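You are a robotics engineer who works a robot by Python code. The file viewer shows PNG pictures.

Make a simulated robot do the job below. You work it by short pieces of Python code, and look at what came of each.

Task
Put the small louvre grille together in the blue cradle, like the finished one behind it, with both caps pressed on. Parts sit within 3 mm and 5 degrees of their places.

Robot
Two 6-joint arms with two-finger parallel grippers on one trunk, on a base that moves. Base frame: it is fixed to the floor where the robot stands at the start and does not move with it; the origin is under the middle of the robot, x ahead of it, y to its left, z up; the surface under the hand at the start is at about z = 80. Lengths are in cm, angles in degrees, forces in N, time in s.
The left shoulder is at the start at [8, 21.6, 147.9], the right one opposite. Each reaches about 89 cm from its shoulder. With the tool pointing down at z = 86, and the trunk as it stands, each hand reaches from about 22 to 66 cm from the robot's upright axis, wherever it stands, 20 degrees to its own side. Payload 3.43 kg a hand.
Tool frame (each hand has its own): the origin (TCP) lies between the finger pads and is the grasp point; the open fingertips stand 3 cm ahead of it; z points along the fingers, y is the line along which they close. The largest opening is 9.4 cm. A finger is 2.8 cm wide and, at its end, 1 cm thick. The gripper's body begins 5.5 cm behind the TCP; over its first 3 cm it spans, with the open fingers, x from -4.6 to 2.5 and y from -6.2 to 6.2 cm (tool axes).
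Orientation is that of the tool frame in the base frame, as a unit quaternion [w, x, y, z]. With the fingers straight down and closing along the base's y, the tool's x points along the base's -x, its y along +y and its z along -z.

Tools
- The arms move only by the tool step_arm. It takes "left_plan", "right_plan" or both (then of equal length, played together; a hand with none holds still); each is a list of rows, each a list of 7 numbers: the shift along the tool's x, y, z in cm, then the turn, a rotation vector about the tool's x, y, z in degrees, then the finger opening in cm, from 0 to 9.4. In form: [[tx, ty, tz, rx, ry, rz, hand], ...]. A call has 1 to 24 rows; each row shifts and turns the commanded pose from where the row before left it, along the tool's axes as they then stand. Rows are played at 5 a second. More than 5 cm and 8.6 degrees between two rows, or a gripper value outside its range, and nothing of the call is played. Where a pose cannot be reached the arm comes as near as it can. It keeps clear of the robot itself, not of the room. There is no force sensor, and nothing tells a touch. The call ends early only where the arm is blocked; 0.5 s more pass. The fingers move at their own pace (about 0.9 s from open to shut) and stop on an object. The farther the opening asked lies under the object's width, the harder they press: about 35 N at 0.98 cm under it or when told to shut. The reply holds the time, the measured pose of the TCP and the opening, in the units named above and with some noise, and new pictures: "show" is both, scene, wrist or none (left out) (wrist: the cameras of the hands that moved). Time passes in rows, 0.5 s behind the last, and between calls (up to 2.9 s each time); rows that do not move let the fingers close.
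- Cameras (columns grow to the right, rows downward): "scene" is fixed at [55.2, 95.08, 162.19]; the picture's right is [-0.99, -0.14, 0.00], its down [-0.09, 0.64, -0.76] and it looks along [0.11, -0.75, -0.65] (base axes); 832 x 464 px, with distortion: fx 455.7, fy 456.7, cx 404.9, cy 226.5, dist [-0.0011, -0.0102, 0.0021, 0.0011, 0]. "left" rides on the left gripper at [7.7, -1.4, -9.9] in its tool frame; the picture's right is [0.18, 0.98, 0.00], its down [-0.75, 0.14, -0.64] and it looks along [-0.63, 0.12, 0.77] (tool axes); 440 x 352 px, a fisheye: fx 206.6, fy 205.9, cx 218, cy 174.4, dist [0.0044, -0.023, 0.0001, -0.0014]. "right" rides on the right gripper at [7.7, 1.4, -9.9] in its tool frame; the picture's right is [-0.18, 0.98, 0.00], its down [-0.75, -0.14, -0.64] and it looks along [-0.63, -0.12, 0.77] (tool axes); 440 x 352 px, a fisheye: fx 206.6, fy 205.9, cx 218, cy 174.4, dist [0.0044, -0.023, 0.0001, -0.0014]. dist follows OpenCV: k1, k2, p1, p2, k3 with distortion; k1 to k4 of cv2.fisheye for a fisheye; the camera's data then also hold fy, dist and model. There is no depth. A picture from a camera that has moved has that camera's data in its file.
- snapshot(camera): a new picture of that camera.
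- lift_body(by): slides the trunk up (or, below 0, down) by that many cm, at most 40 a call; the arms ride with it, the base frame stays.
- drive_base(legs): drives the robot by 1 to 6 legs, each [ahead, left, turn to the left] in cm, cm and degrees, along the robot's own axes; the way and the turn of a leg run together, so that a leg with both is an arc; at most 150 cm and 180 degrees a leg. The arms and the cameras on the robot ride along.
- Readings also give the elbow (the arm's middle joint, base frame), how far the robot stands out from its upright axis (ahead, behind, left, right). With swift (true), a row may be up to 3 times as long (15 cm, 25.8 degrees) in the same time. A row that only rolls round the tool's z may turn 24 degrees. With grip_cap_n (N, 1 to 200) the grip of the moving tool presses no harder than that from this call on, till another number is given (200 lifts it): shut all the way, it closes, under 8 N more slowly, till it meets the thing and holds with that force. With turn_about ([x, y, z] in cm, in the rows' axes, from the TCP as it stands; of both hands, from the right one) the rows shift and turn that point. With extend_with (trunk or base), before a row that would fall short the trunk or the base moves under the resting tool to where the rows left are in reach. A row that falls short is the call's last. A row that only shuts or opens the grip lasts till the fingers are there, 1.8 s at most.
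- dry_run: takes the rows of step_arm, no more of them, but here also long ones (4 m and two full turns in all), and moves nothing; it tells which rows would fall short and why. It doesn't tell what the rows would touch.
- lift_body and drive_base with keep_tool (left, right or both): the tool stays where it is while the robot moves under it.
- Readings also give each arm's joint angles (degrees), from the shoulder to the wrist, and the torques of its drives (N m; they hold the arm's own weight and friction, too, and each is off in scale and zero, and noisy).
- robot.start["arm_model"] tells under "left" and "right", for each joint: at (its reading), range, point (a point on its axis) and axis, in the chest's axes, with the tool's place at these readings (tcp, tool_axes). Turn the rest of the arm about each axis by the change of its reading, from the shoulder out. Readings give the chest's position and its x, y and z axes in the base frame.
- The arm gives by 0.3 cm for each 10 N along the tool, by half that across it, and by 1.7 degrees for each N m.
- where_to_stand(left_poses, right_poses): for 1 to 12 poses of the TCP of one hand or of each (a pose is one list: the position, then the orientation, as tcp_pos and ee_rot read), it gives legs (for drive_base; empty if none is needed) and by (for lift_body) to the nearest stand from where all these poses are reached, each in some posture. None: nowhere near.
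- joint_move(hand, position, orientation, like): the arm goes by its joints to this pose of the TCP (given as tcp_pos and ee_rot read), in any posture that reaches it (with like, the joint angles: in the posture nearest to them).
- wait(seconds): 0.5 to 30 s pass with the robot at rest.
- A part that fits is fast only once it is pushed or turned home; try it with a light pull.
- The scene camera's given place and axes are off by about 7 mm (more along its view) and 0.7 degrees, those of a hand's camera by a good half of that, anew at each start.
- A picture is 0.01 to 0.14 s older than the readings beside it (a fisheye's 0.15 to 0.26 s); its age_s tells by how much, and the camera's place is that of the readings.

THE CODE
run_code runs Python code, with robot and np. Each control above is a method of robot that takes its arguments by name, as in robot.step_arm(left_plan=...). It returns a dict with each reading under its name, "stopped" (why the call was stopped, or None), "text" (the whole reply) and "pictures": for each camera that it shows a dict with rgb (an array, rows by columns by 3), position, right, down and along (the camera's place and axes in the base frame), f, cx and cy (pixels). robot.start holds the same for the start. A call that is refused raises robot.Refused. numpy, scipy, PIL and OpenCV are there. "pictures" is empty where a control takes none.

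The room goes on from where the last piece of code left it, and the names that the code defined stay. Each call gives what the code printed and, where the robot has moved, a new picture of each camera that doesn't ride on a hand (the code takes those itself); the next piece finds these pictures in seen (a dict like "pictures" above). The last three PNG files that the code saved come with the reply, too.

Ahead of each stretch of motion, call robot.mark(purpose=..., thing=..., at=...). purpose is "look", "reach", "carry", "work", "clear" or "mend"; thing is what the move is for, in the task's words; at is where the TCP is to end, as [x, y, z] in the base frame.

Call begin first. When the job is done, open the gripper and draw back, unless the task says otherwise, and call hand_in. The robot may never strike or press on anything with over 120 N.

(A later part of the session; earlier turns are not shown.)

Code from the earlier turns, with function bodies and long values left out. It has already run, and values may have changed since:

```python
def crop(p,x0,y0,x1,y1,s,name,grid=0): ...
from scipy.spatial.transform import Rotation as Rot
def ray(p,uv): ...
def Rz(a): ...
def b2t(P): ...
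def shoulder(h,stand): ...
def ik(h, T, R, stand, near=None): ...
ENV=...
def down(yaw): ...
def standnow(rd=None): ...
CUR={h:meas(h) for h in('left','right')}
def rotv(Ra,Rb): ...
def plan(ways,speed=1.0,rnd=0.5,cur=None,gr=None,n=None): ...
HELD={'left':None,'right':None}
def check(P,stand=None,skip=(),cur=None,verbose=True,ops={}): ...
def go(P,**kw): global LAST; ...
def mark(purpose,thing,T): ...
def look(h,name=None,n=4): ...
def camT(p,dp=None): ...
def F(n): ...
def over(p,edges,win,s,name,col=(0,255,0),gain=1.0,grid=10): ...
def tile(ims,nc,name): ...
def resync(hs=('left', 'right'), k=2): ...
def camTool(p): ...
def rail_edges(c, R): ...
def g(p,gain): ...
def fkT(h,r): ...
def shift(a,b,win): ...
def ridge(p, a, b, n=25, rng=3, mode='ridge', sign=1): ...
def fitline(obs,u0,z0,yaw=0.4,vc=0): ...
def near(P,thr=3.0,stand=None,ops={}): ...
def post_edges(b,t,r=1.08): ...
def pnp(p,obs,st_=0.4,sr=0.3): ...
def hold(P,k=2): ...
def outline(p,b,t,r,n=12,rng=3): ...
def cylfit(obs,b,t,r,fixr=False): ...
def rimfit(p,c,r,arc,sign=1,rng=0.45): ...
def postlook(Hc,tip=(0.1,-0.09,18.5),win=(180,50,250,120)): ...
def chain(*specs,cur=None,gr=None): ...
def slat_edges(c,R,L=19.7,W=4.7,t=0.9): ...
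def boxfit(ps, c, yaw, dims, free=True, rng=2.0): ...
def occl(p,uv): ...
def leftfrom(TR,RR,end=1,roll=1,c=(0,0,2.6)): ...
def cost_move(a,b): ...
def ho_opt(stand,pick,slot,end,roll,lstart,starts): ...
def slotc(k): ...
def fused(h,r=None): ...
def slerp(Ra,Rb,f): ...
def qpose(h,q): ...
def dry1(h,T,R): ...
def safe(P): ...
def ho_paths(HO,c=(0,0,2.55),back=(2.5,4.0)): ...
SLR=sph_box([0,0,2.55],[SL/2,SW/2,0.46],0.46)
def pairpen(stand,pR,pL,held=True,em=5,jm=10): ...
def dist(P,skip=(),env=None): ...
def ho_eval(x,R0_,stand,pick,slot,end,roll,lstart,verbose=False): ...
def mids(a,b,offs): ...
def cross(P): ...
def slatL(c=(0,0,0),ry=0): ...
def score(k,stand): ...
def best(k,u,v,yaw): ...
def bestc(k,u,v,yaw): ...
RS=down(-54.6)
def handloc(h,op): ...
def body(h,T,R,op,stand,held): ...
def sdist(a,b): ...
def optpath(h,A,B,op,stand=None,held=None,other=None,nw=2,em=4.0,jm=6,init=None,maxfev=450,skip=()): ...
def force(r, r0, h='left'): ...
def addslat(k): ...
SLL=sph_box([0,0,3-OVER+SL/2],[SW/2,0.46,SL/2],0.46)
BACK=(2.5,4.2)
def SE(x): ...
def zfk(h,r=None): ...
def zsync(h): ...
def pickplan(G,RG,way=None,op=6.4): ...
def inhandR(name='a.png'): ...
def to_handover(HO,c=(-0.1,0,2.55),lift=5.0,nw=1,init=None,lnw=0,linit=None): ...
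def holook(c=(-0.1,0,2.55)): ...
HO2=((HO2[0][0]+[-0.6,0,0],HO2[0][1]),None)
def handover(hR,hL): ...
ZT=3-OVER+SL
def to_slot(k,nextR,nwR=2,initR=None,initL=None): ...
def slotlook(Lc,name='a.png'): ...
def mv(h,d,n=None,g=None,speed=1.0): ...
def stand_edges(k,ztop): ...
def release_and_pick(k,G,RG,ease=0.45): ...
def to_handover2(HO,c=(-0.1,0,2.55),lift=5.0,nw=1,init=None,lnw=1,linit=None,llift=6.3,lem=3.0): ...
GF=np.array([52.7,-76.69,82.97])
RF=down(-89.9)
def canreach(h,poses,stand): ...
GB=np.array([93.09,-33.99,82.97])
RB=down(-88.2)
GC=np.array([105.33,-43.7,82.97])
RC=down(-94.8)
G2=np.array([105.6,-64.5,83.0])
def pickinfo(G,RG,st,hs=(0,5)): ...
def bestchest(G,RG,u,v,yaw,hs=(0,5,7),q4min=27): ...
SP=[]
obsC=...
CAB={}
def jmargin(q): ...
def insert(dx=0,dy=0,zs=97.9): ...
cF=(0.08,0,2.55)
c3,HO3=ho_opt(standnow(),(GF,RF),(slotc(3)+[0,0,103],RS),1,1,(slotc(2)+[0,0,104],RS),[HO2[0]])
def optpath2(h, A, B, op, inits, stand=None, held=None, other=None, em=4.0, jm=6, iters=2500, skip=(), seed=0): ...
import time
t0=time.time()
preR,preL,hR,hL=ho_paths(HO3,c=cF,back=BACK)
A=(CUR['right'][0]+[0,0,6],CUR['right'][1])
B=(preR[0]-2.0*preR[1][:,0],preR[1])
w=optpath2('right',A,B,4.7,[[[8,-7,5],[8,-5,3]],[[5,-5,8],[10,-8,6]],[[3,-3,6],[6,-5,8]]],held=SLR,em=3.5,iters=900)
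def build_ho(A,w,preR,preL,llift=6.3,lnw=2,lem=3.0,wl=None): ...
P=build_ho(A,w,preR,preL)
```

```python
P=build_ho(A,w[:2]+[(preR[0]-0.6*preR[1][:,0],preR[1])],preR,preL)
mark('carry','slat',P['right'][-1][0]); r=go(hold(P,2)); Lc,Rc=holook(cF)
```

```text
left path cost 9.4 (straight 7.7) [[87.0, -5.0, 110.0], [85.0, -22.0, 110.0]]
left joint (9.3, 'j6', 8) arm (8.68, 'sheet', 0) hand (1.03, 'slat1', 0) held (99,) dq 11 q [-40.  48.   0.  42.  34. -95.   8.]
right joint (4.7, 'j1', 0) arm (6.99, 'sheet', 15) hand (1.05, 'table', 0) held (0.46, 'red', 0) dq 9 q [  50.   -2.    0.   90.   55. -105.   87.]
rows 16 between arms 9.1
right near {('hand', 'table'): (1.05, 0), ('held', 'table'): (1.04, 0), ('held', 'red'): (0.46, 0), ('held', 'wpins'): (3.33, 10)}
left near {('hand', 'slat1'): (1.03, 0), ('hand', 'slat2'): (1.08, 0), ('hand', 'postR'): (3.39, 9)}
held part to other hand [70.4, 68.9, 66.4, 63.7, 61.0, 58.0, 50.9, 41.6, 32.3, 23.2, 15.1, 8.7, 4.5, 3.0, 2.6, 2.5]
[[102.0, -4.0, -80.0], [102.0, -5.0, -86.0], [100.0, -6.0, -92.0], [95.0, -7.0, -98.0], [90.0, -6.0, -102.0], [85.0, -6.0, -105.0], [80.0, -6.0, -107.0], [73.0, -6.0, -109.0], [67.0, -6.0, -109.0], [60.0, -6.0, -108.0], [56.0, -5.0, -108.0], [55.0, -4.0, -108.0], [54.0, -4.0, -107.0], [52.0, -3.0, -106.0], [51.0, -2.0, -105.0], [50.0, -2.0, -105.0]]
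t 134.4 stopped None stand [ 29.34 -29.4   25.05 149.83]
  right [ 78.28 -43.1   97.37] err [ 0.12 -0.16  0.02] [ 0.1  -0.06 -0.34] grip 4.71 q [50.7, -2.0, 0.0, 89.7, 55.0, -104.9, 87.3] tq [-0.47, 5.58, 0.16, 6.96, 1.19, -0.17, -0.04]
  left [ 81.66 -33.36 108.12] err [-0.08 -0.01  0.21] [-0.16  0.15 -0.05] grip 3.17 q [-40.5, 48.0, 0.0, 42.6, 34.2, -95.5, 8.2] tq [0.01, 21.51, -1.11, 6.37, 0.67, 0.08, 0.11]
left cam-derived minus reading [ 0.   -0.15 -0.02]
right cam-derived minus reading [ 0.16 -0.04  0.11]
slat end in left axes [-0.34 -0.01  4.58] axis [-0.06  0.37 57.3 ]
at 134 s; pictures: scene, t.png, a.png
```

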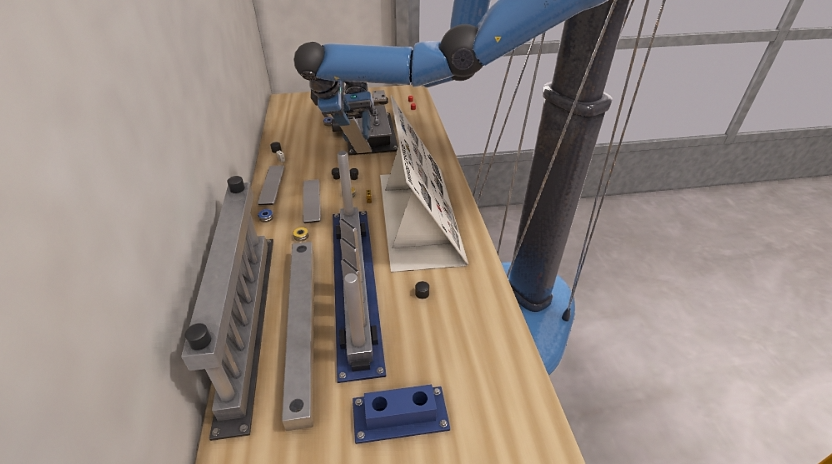

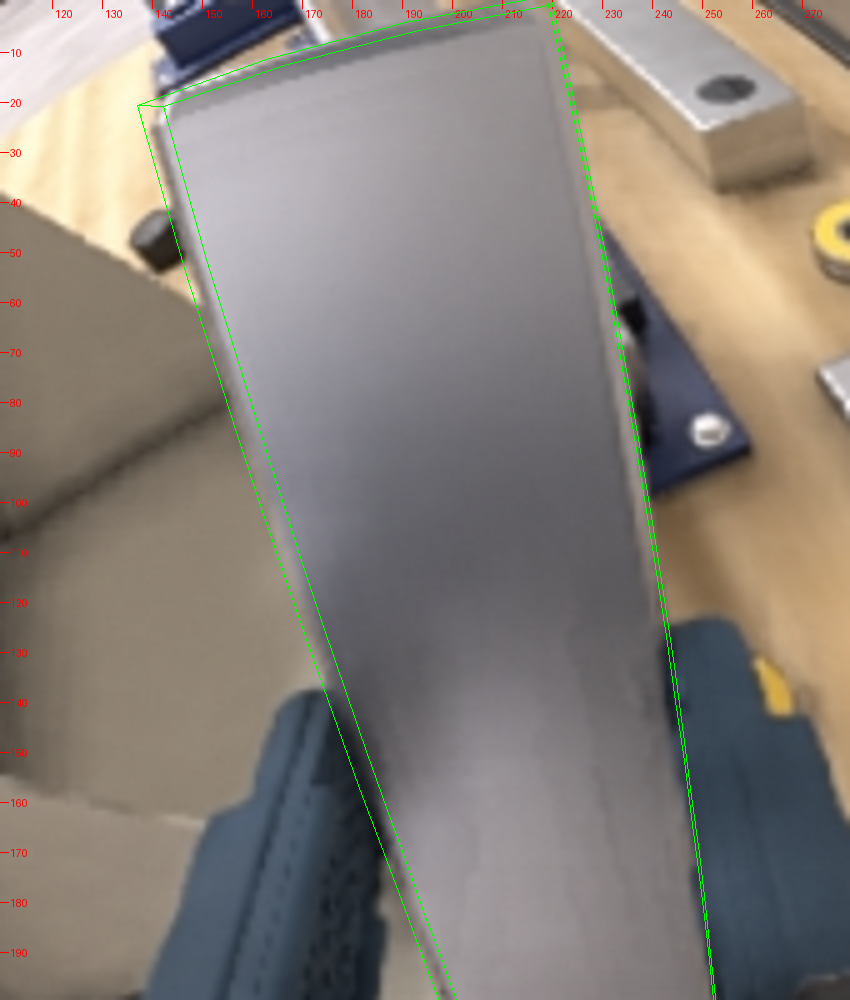

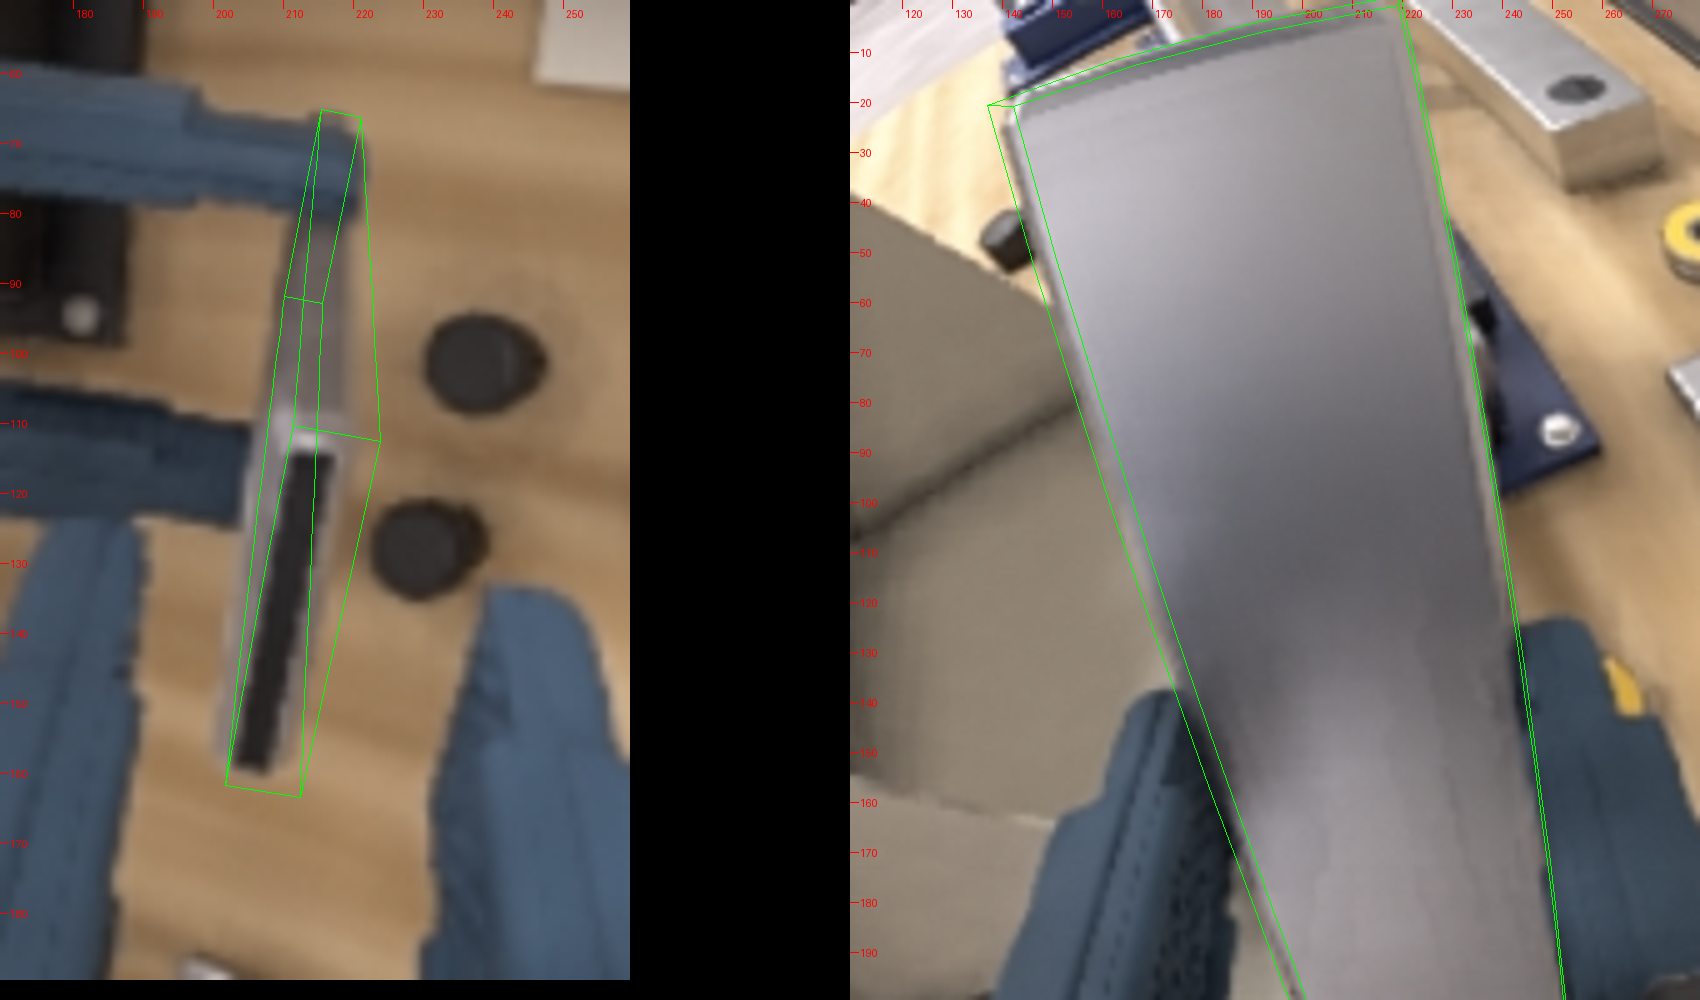

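```python
hL2=(hL[0]+hL[1]@np.array([-0.17,-0.12,0.18]),hL[1])
handover(hR,hL2); resync(k=3)
Lc=look('left',None,3); over(camTool(Lc),slatL(),(170,50,260,230),5,'a.png')
print(pickinfo(GB,RB,standnow(),(0,3,7)))
```

```text
t 136.3 stopped None stand [ 29.34 -29.38  25.05 149.83]
  right [ 78.79 -41.85  99.22] err [ 0.04 -0.2  -0.19] [ 0.1  -0.06 -0.34] grip 4.71 q [48.3, -2.5, 0.0, 93.9, 56.2, -105.0, 91.9] tq [-0.25, 6.06, 0.01, 6.98, 1.19, -0.14, -0.06]
  left [ 80.7  -35.73 104.37] err [-0.18  0.01  0.03] [-0.16  0.15 -0.05] grip 1.39 q [-42.9, 49.6, 0.0, 32.8, 34.3, -87.5, 5.6] tq [0.36, 21.8, -0.99, 6.3, 0.68, -0.1, 0.07]
t 137.2 stopped None stand [ 29.34 -29.38  25.05 149.83]
  right [ 78.77 -41.88  99.39] err [ 0.02 -0.24 -0.02] [ 0.1  -0.06 -0.34] grip 6.41 q [48.3, -2.4, 0.0, 94.0, 56.2, -105.1, 92.0] tq [-0.16, 5.85, 0.16, 6.55, 1.12, -0.07, -0.08]
left cam-derived minus reading [ 0.1  -0.14  0.05]
[([11.0, 31.0, 33.0, -64.0, 102.0], (4.26, 'sheet')), ([11.0, 26.0, 47.0, -74.0, 102.0], (3.16, 'sheet')), ([11.0, 23.0, 60.0, -83.0, 102.0], (3.16, 'sheet'))]
at 137 s; pictures: scene, a.png
```

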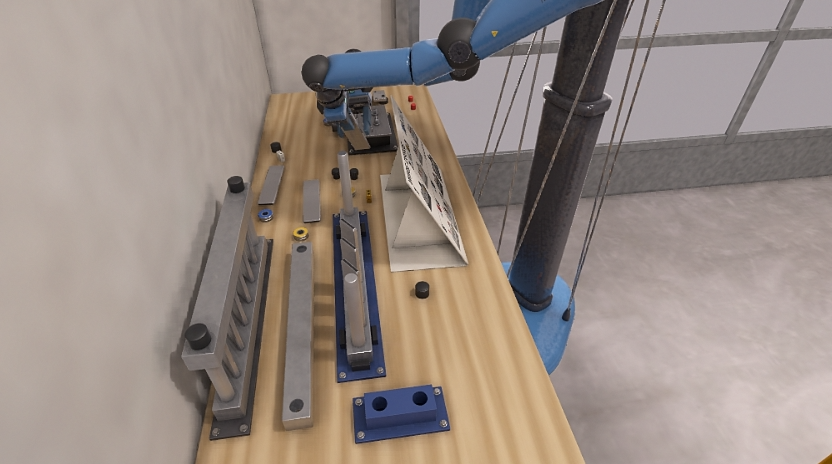

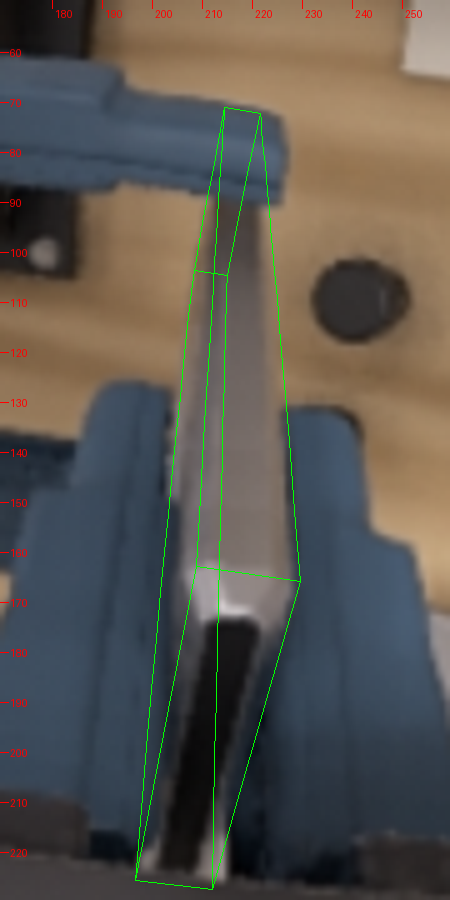

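```python
def to_slot2(k,nextR,initL,initR,emL=2.8,emR=3.5,delayR=0,iters=700,dT=(0,0,0),app=(0.8,-1.2,0.5),back=3):
    TS=slotc(k)+[0,0,84.63+0.85+ZT]+RS@np.array(dT); A=(CUR['right'][0]-back*CUR['right'][1][:,2],CUR['right'][1])
    wL=optpath2('left',CUR['left'],(TS+app,RS),1.4,initL,held=SLL,em=emL,iters=iters)+[(TS,RS)]
    wR=optpath2('right',A,nextR,6.4,initR,em=emR,iters=iters)
    return TS,A,wL,wR
def build_slot(A,wL,wR,delayR=0,thr=3.5):
    PL=plan({'left':wL},rnd=0.3); l=[CUR['left']+(0,)]*2+PL['left']
    r_=plan({'right':[A]+wR},rnd=0.35)['right']
    if delayR: r_=plan({'right':[A]+wR},rnd=0.35,n=len(r_)+delayR)['right']
    n=max(len(l),len(r_))
    P={'left':l+[l[-1]]*(n-len(l)),'right':r_+[r_[-1]]*(n-len(r_))}
    c_=check(P); near(P,thr); cr=cross(P)
    for h in P: print(h,[p[0].round(0).tolist() for p in P[h]])
    assert cr>0.5 and min(c_['left'][0][0],c_['right'][0][0])>0.5 and c_['between']>3
    return safe(P)
TS,A,wL,wR=to_slot2(3,(GB+[0,0,7],RB),[[[6,0,1],[7,0,2]],[[4,0,3],[8,-1,3]]],[[[0,-3,0],[0,-3,0]],[[2,-4,2],[2,-4,2]]])
P=build_slot(A,wL,wR)
```

```text
left path cost 9.4 (straight 6.9) it 457 [[88.0, -26.0, 107.0], [89.0, -14.0, 108.0]]
right path cost 8.6 (straight 7.3) it 606 [[84.0, -43.0, 100.0], [95.0, -42.0, 96.0]]
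left joint (10.4, 'j4', 0) arm (10.18, 'sheet', 12) hand (2.43, 'slat2', 12) held (0.78, 'rail', 12) dq 11 q [ -22.   33.    0.   67.   -0. -100.  -58.]
right joint (6.3, 'j6', 1) arm (3.16, 'sheet', 9) hand (5.59, 'sheet', 0) held (99,) dq 11 q [ 11.  23.   0.  60.   0. -83. 102.]
rows 13 between arms 4.1
left near {('held', 'postR'): (2.67, 6), ('held', 'rail'): (0.78, 12), ('hand', 'slat2'): (2.43, 12), ('held', 'slat2'): (2.55, 12)}
right near {('arm', 'sheet'): (3.16, 9)}
held part to other hand [0.9, 1.6, 1.3, 2.0, 4.2, 7.6, 10.6, 9.2, 9.6, 13.3, 17.5, 19.8, 20.6]
left [[81.0, -36.0, 104.0], [81.0, -36.0, 104.0], [81.0, -35.0, 105.0], [83.0, -33.0, 105.0], [85.0, -30.0, 106.0], [88.0, -26.0, 107.0], [88.0, -22.0, 107.0], [89.0, -17.0, 108.0], [88.0, -13.0, 107.0], [86.0, -9.0, 106.0], [84.0, -6.0, 104.0], [83.0, -4.0, 103.0], [82.0, -3.0, 103.0]]
right [[79.0, -43.0, 100.0], [79.0, -44.0, 101.0], [81.0, -43.0, 100.0], [84.0, -43.0, 100.0], [88.0, -42.0, 98.0], [92.0, -42.0, 97.0], [94.0, -40.0, 95.0], [94.0, -37.0, 92.0], [93.0, -35.0, 91.0], [93.0, -34.0, 90.0], [93.0, -34.0, 90.0], [93.0, -34.0, 90.0], [93.0, -34.0, 90.0]]
at 137 s; pictures: scene
```

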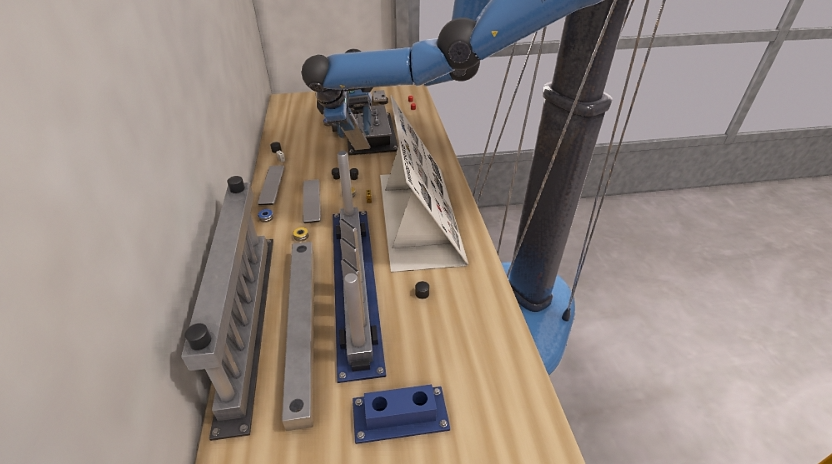

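```python
def build_slot(A,wL,wR,delayR=0,thr=3.5):
    PL=plan({'left':wL},rnd=0.3); l=[CUR['left']+(0,)]*2+PL['left']
    if delayR:
        r_=plan({'right':[A]},n=3)['right']; n2=max(len(l)-3,len(plan({'right':wR},rnd=0.35,cur={'right':A})['right'])+delayR)
        r_+=plan({'right':wR},rnd=0.35,cur={'right':A},n=n2)['right']
    else: r_=plan({'right':[A]+wR},rnd=0.35)['right']
    n=max(len(l),len(r_))
    P={'left':l+[l[-1]]*(n-len(l)),'right':r_+[r_[-1]]*(n-len(r_))}
    c_=check(P); near(P,thr); cr=cross(P)
    assert cr>0.5 and min(c_['left'][0][0],c_['right'][0][0])>0.5 and c_['between']>3
    return safe(P)
P=build_slot(A,wL,wR,delayR=1)
mark('carry','slat',TS); r=go(hold(P,2)); r0=r
Lc=look('left',None,4); Rc=look('right','B2',4); print(b2t(Lc['T'])-TS,b2t(Rc['T'])-CUR['right'][0])
over(camT(Rc),SE([GB[0],GB[1],-88.2]),(110,0,330,200),4,'b.png'); slotlook(Lc,'a.png')
```

```text
left joint (10.4, 'j4', 0) arm (10.18, 'sheet', 12) hand (2.43, 'slat2', 12) held (0.78, 'rail', 12) dq 11 q [ -22.   33.    0.   67.   -0. -100.  -58.]
right joint (5.3, 'j6', 2) arm (3.16, 'sheet', 13) hand (5.52, 'sheet', 0) held (99,) dq 11 q [ 11.  23.   0.  60.   0. -83. 102.]
rows 14 between arms 4.1
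left near {('held', 'postR'): (2.67, 6), ('held', 'rail'): (0.78, 12), ('hand', 'slat2'): (2.43, 12), ('held', 'slat2'): (2.55, 12)}
right near {('arm', 'sheet'): (3.16, 13)}
held part to other hand [0.8, 1.9, 3.0, 4.4, 7.3, 11.1, 14.4, 18.3, 22.4, 24.6, 23.6, 22.5, 21.3, 20.6]
t 140.6 stopped None stand [ 29.29 -29.36  25.05 149.83]
  left [ 82.17  -3.34 103.19] err [ 0.05 -0.14  0.11] [-0.03  0.16  0.43] grip 1.39 q [-21.9, 33.2, 0.0, 67.4, -0.1, -100.7, -57.4] tq [0.15, 18.59, -1.02, 6.96, 0.08, 0.16, 0.13]
  right [ 92.93 -33.89  89.97] err [-0.16  0.1   0.  ] [0.2  0.3  0.27] grip 6.41 q [11.4, 23.2, 0.0, 59.9, 0.1, -83.4, 101.7] tq [0.05, 13.17, -0.01, 7.05, 0.22, 0.04, -0.05]
left cam-derived minus reading [ 0.04  0.02 -0.12]
right cam-derived minus reading [0.28 0.07 0.16]
[ 0.07 -0.13  0.05] [-0.02  0.14  0.08]
at 141 s; pictures: scene, b.png, t.png, a.png
```

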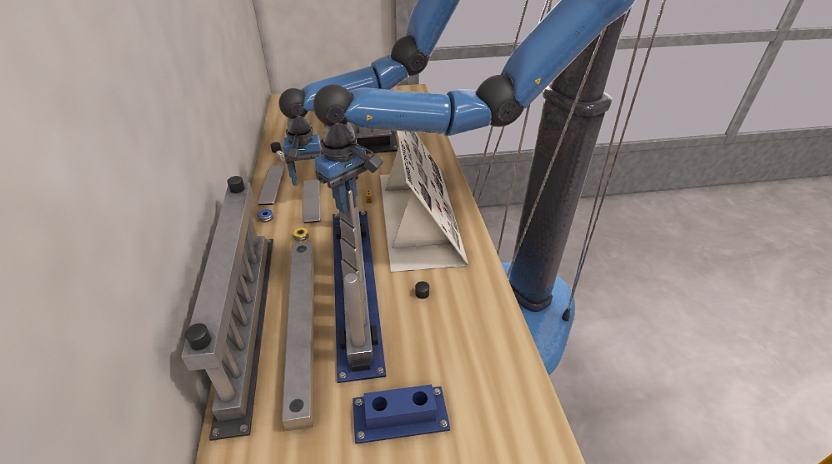

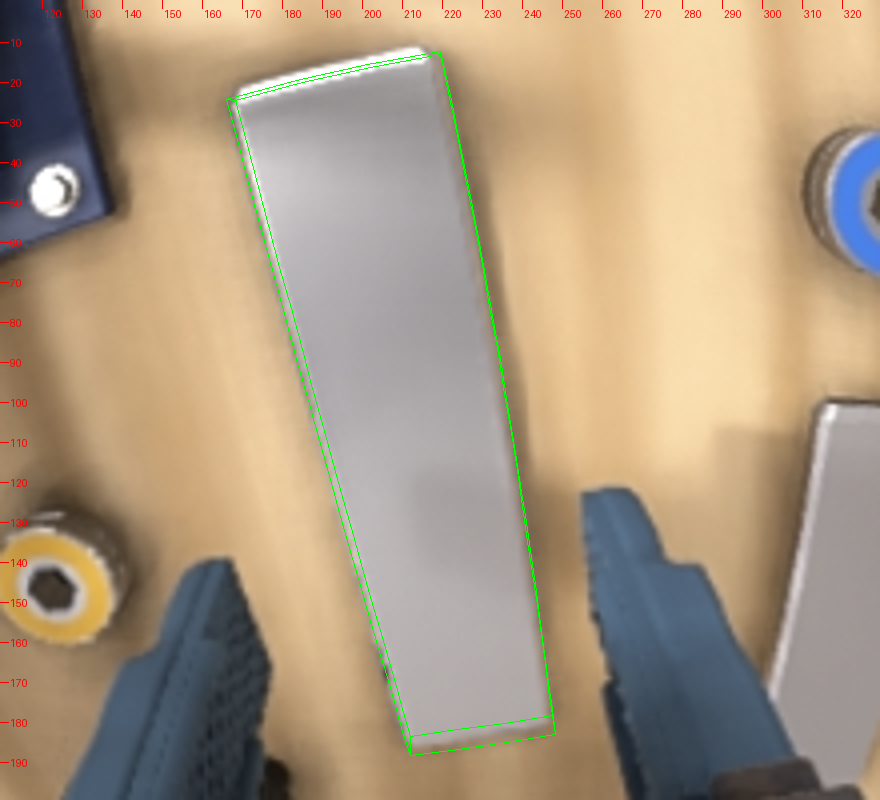

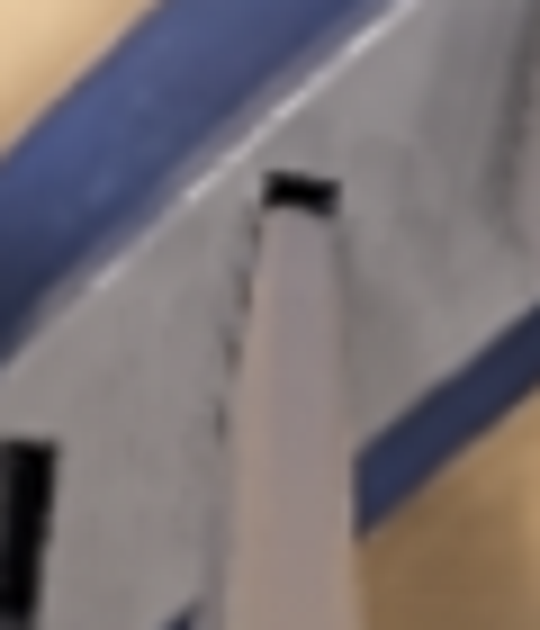

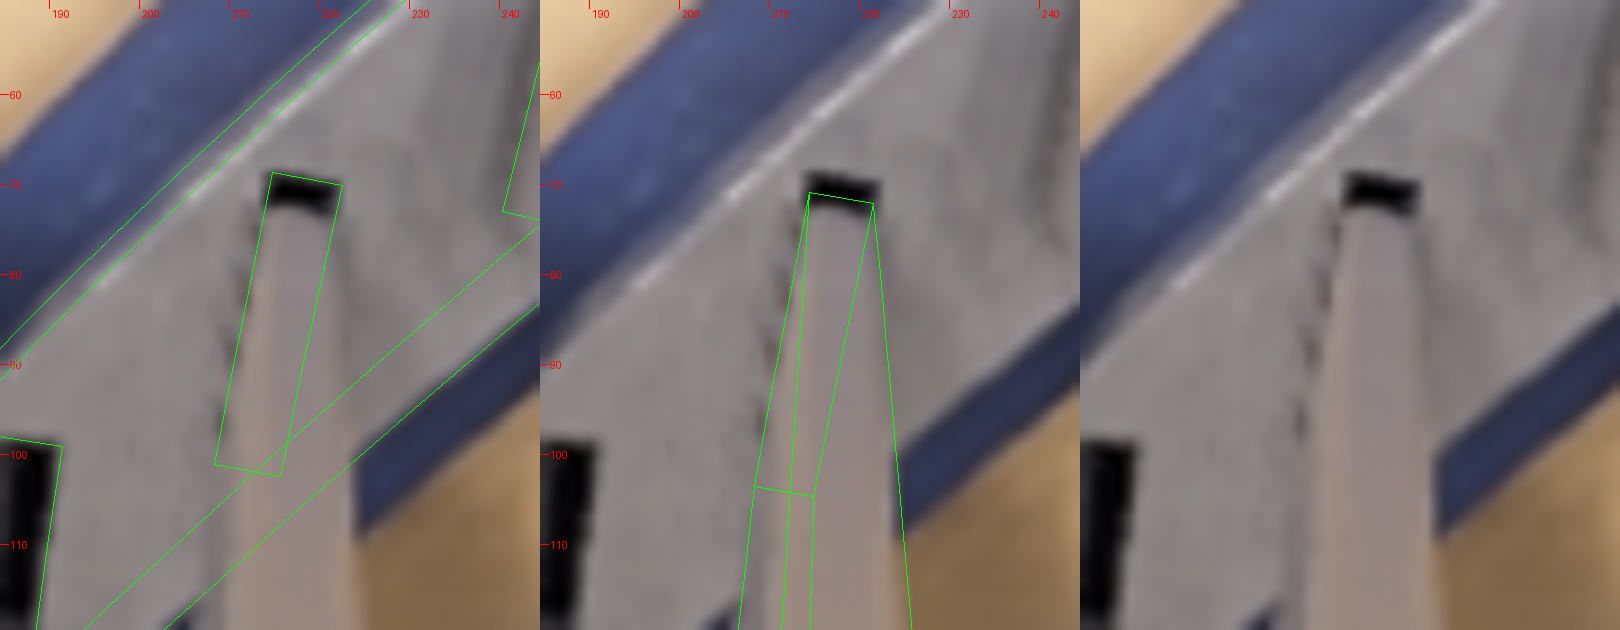

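```python
r=insert(0.2,0.0,zs=97.85)
```

```text
t 141.6 stopped None stand [ 29.35 -29.36  25.05 149.83]
  left [ 82.13  -3.27 101.37] err [ 0.13 -0.23 -0.01] [-0.03  0.16  0.43] grip 1.39 q [-21.6, 33.0, 0.0, 64.6, -0.1, -97.9, -57.7] tq [0.75, 19.53, -0.91, 7.1, 0.08, 0.15, 0.04]
(np.float64(-0.4), np.float64(-1.7))
t 142.7 stopped None stand [ 29.25 -29.4   25.05 149.75]
  left [82.1  -3.17 98.37] err [ 0.09 -0.13  0.52] [ 0.25 -0.04  0.43] grip 1.39 q [-21.5, 33.2, 0.0, 58.5, -0.1, -91.7, -57.7] tq [-0.12, 14.65, -1.23, 5.13, -0.06, 0.24, 0.11]
(np.float64(5.7), np.float64(7.2)) z fk 98.21022492310078
left cam-derived minus reading [-0.04  0.08 -0.05]
[82.08 -3.13 98.35]
at 143 s; pictures: scene, b.png
```

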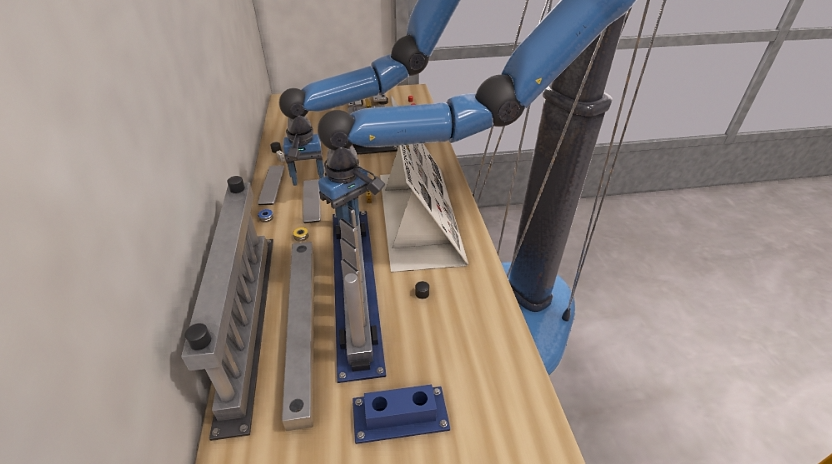

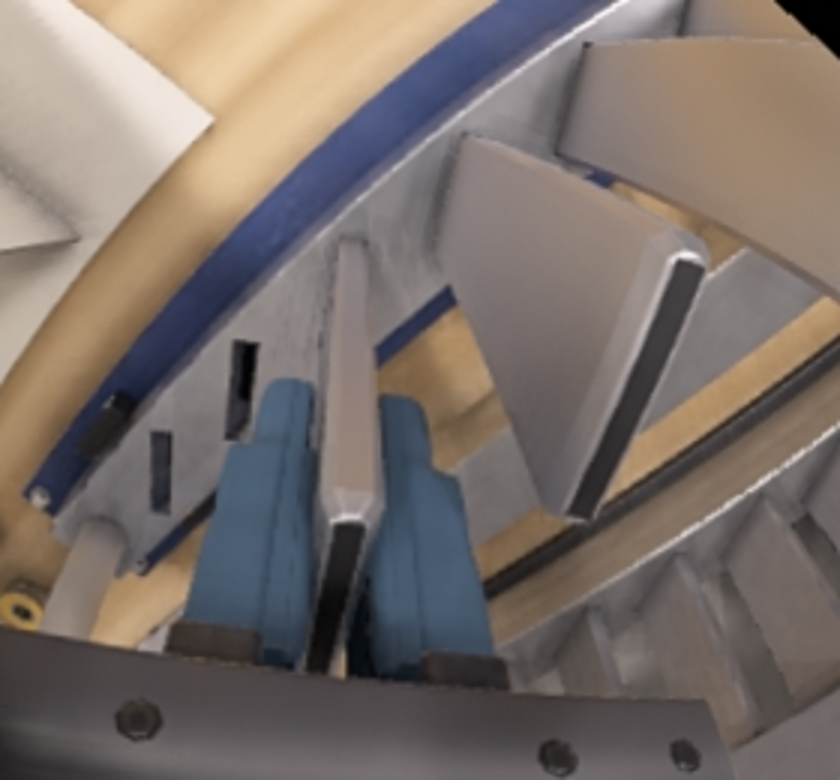

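```python
r=release_and_pick(3,GB+[0,-0.05,0],RB,ease=0.45)
Rc=inhandR('a.png'); Lc=look('left',None,2); crop(Lc,100,0,380,260,3,'b.png')
HELD['right']=SLR
c4,HO4=ho_opt(standnow(),(GB,RB),(slotc(4)+[0,0,103],RS),1,1,(slotc(3)+[0,0,104],RS),[HO2[0],HO3[0]]); print(c4)
```

```text
right z: read 90.01 fk 89.89 tracked 89.97
right near {('hand', 'table'): (0.07, 4)}
t 145.1 stopped None stand [ 29.4  -29.36  25.05 149.8 ]
  left [82.03 -3.03 98.44] err [0.03 0.01 0.14] [ 0.23  0.12 -0.19] grip 3.18 q [-21.6, 33.0, 0.0, 59.0, -0.2, -92.1, -58.2] tq [0.25, 18.45, -0.66, 6.6, 0.05, 0.12, 0.07]
  right [ 92.93 -34.01  82.89] err [-0.16  0.03 -0.08] [0.11 0.23 0.18] grip 4.71 q [11.4, 30.6, 0.0, 33.9, 0.1, -64.7, 101.7] tq [-0.39, 14.15, 0.01, 5.86, 0.04, 0.05, 0.04]
right cam-derived minus reading [0.26 0.13 0.3 ]
left cam-derived minus reading [ 0.09 -0.11 -0.05]
 cost 14.0 pen 0.0 0.0 0.0 TR [ 88.61 -23.27 112.14] zR [ 0.62  0.62 -0.49] xR [0.1  0.55 0.83] TL [ 90.97 -17.43 117.25] xL [-0.78  0.56 -0.28] 
   [('right', [7.0, -4.0, 0.0, 117.0, 28.0, -58.0, 131.0], (6.81, 'postR')), ('left', [-25.0, 62.0, 0.0, 32.0, 34.0, -99.0, -36.0], (13.17, 'postR')), 5.0] 
   [('right', [10.0, -6.0, 0.0, 115.0, 31.0, -56.0, 127.0], (5.0, 'postR')), ('left', [-23.0, 64.0, 0.0, 34.0, 34.0, -104.0, -36.0], (14.01, 'wall')), 5.01]
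13.981695401003424
at 145 s; pictures: scene, a.png, b.png
```

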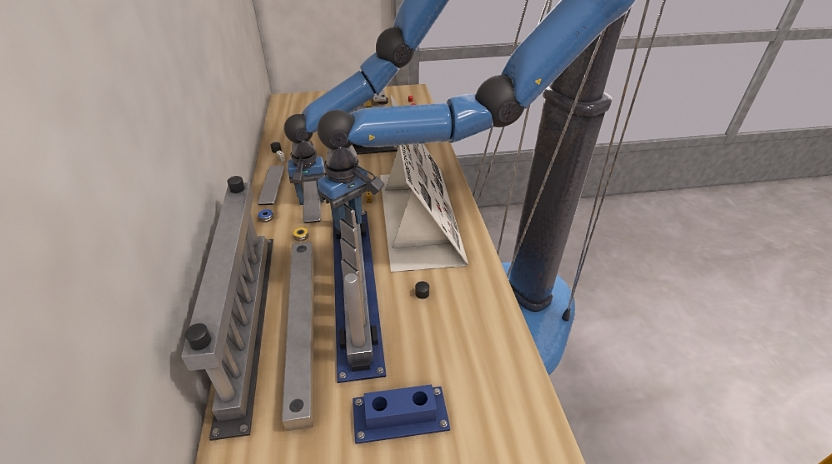

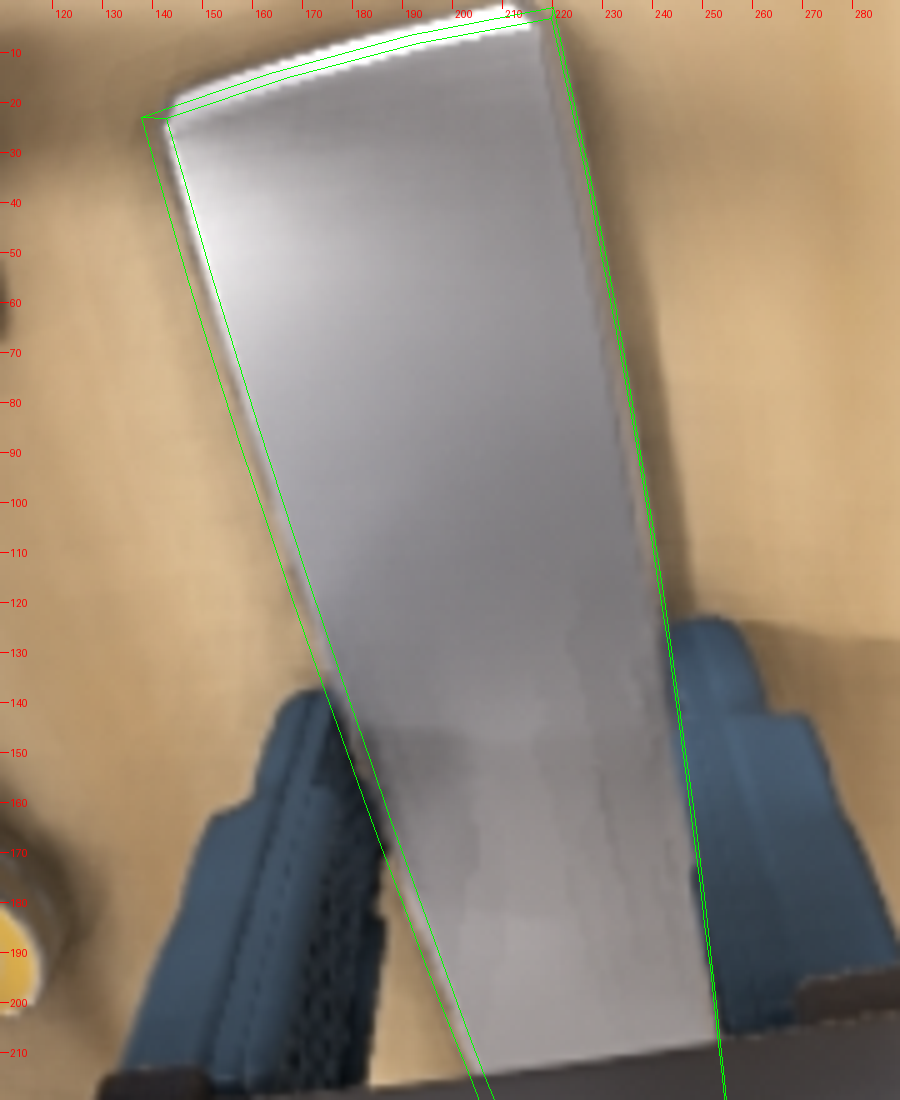

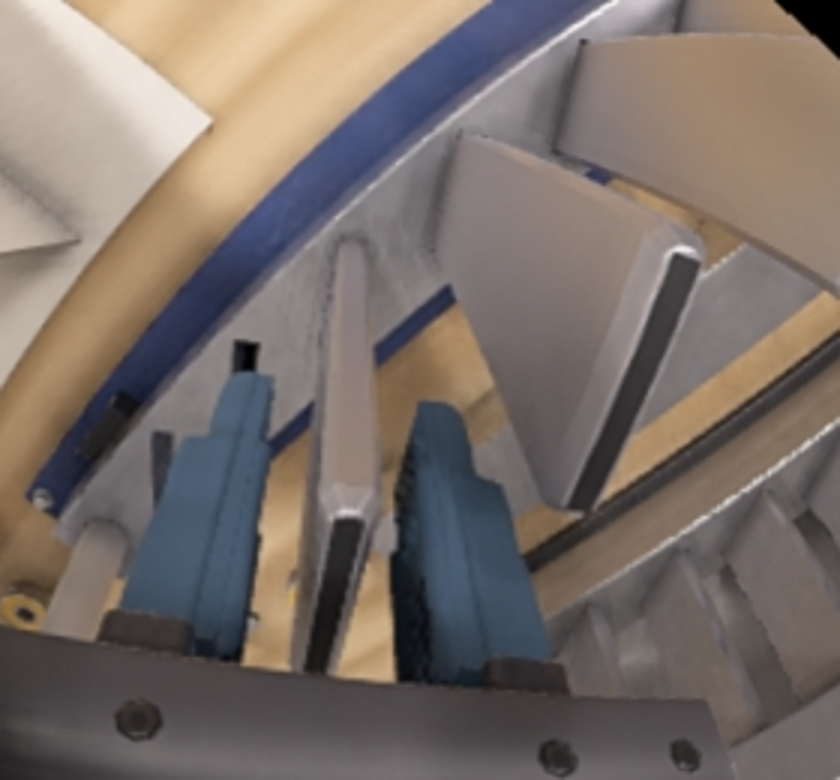

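```python
for yaw in (28,32,36,40):
    u=min(29.4,45.7-2.6-max((Rz(yaw)[:2,:2]@c)[0] for c in CAB.values()))
    for v in (-38,-42,-46,-50):
        bc=bestchest(GC,RC,u,v,yaw); b2=bestchest(G2,down(-90),u,v,yaw)
        if bc[1] is None: continue
        cz=min(bc[1],b2[1]); q=ik('left',slotc(5)+[0,0,104.6],RS,(u,v,yaw,cz))
        czs=[z for z in np.arange(134,150,0.5) if (lambda q:q is not None and q[5]>-111)(ik('left',slotc(5)+[0,0,104.6],RS,(u,v,yaw,z)))]
        print(yaw,round(u,1),v,'C',bc,'cap',b2,'slot5',None if q is None else q.round(),czs[:1])
```

```text
28 29.4 -38 C (3.44, 135.5, 19) cap (10.52, 134.5, 39) slot5 [ -28.   43.    0.   81.   -0. -124.  -55.] [np.float64(144.0)]
28 29.4 -42 C (4.58, 134.0, 15) cap (12.86, 136.0, 35) slot5 [ -24.   44.    0.   80.   -0. -124.  -59.] [np.float64(144.0)]
28 29.4 -46 C (6.0, 132.0, 11) cap (14.8, 136.5, 31) slot5 [ -20.   46.    0.   80.   -0. -126.  -63.] [np.float64(143.5)]
28 29.4 -50 C (7.58, 129.5, 8) cap (16.76, 136.5, 27) slot5 [ -16.   49.    0.   79.   -0. -128.  -67.] [np.float64(142.5)]
32 28.8 -38 C (3.66, 137.0, 24) cap (10.08, 135.0, 44) slot5 [ -32.   46.    0.   74.   -0. -120.  -55.] [np.float64(141.5)]
32 28.8 -42 C (4.51, 135.5, 20) cap (12.36, 136.5, 40) slot5 [ -28.   46.    0.   73.   -0. -119.  -59.] [np.float64(141.5)]
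32 28.8 -46 C (5.71, 133.5, 16) cap (14.22, 137.0, 36) slot5 [ -24.   48.    0.   72.   -0. -121.  -63.] [np.float64(141.0)]
32 28.8 -50 C (7.17, 131.0, 13) cap (16.31, 137.5, 32) slot5 [ -20.   51.    0.   71.   -0. -122.  -67.] [np.float64(140.0)]
36 28.2 -38 C (3.64, 138.0, 29) cap (9.41, 135.0, 49) slot5 [ -35.   50.    0.   66.   -0. -116.  -55.] [np.float64(139.0)]
36 28.2 -42 C (4.22, 136.5, 25) cap (11.62, 136.5, 45) slot5 [ -32.   49.    0.   65.   -0. -114.  -59.] [np.float64(139.0)]
36 28.2 -46 C (5.49, 135.0, 21) cap (13.65, 137.5, 42) slot5 [ -28.   51.    0.   64.   -0. -115.  -63.] [np.float64(138.5)]
36 28.2 -50 C (6.96, 133.0, 18) cap (15.68, 138.0, 38) slot5 [ -24.   54.    0.   63.   -0. -116.  -66.] [np.float64(137.5)]
40 27.8 -38 C (3.3, 138.5, 34) cap (9.05, 135.5, 55) slot5 [ -39.   53.    0.   58.   -0. -112.  -56.] [np.float64(136.0)]
40 27.8 -42 C (4.38, 138.0, 30) cap (11.16, 137.0, 51) slot5 [ -35.   53.    0.   56.   -0. -109.  -59.] [np.float64(136.0)]
40 27.8 -46 C (5.36, 136.5, 27) cap (13.09, 138.0, 47) slot5 [ -32.   54.    0.   55.   -0. -109.  -63.] [np.float64(135.0)]
40 27.8 -50 C (6.62, 134.5, 23) cap (15.05, 138.5, 43) slot5 [ -28.   57.    0.   53.   -0. -110.  -67.] [np.float64(134.0)]
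at 145 s; pictures: none, as the robot has not moved
```

```python
def cabline(o):
    N=[];D=[]
    for i,uv in o.items():
        p,s=SP[i]; d=ray(p,uv); n=np.cross(d[0],d[1]); n/=np.linalg.norm(n)
        N.append(Rz(-s[2])@n); D.append(n@(p['position']-np.array([s[0],s[1],0])))
    N=np.array(N);D=np.array(D); out=[]
    for z in (25,74,80,110):
        x,res,_,_=np.linalg.lstsq(N[:,:2],D-N[:,2]*z,rcond=None); out.append(np.r_[x,z])
    return np.array(out),np.sqrt(res)
obsC['a'][0]=((471,190),(515,35)); obsC['b'][0]=((472,192),(542.5,32.5))
CL={k:cabline(o)[0] for k,o in obsC.items()}
for k in CL: print(k,CL[k].round(1).tolist(),cabline(obsC[k])[1])
ims=[]
for i in (0,1,4,5):
    p,s=SP[i]; E=[]
    for k in CL:
        a,b=[Rz(s[2])@x+[s[0],s[1],0] for x in CL[k][[0,3]]]; E.append((a,b,(0,255,0) if k in 'ab' else (255,0,0)))
    x0=440 if i in(0,5) else 490 if i==1 else 540
    ims.append(over(p,E,(x0,0,x0+160,400),3,'t.png'))
tile(ims,4,'a.png')
```

```text
a [[15.2, -16.5, 25.0], [8.3, -14.0, 74.0], [7.4, -13.7, 80.0], [3.1, -12.1, 110.0]] [0.47]
b [[16.1, -15.8, 25.0], [3.7, -14.6, 74.0], [2.2, -14.5, 80.0], [-5.5, -13.8, 110.0]] [0.71]
c [[22.9, 12.2, 25.0], [13.3, 5.5, 74.0], [12.2, 4.6, 80.0], [6.3, 0.5, 110.0]] [0.41]
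d [[23.6, 12.1, 25.0], [12.2, 11.5, 74.0], [10.8, 11.4, 80.0], [3.8, 11.0, 110.0]] [0.25]
at 145 s; pictures: t.png, a.png
```

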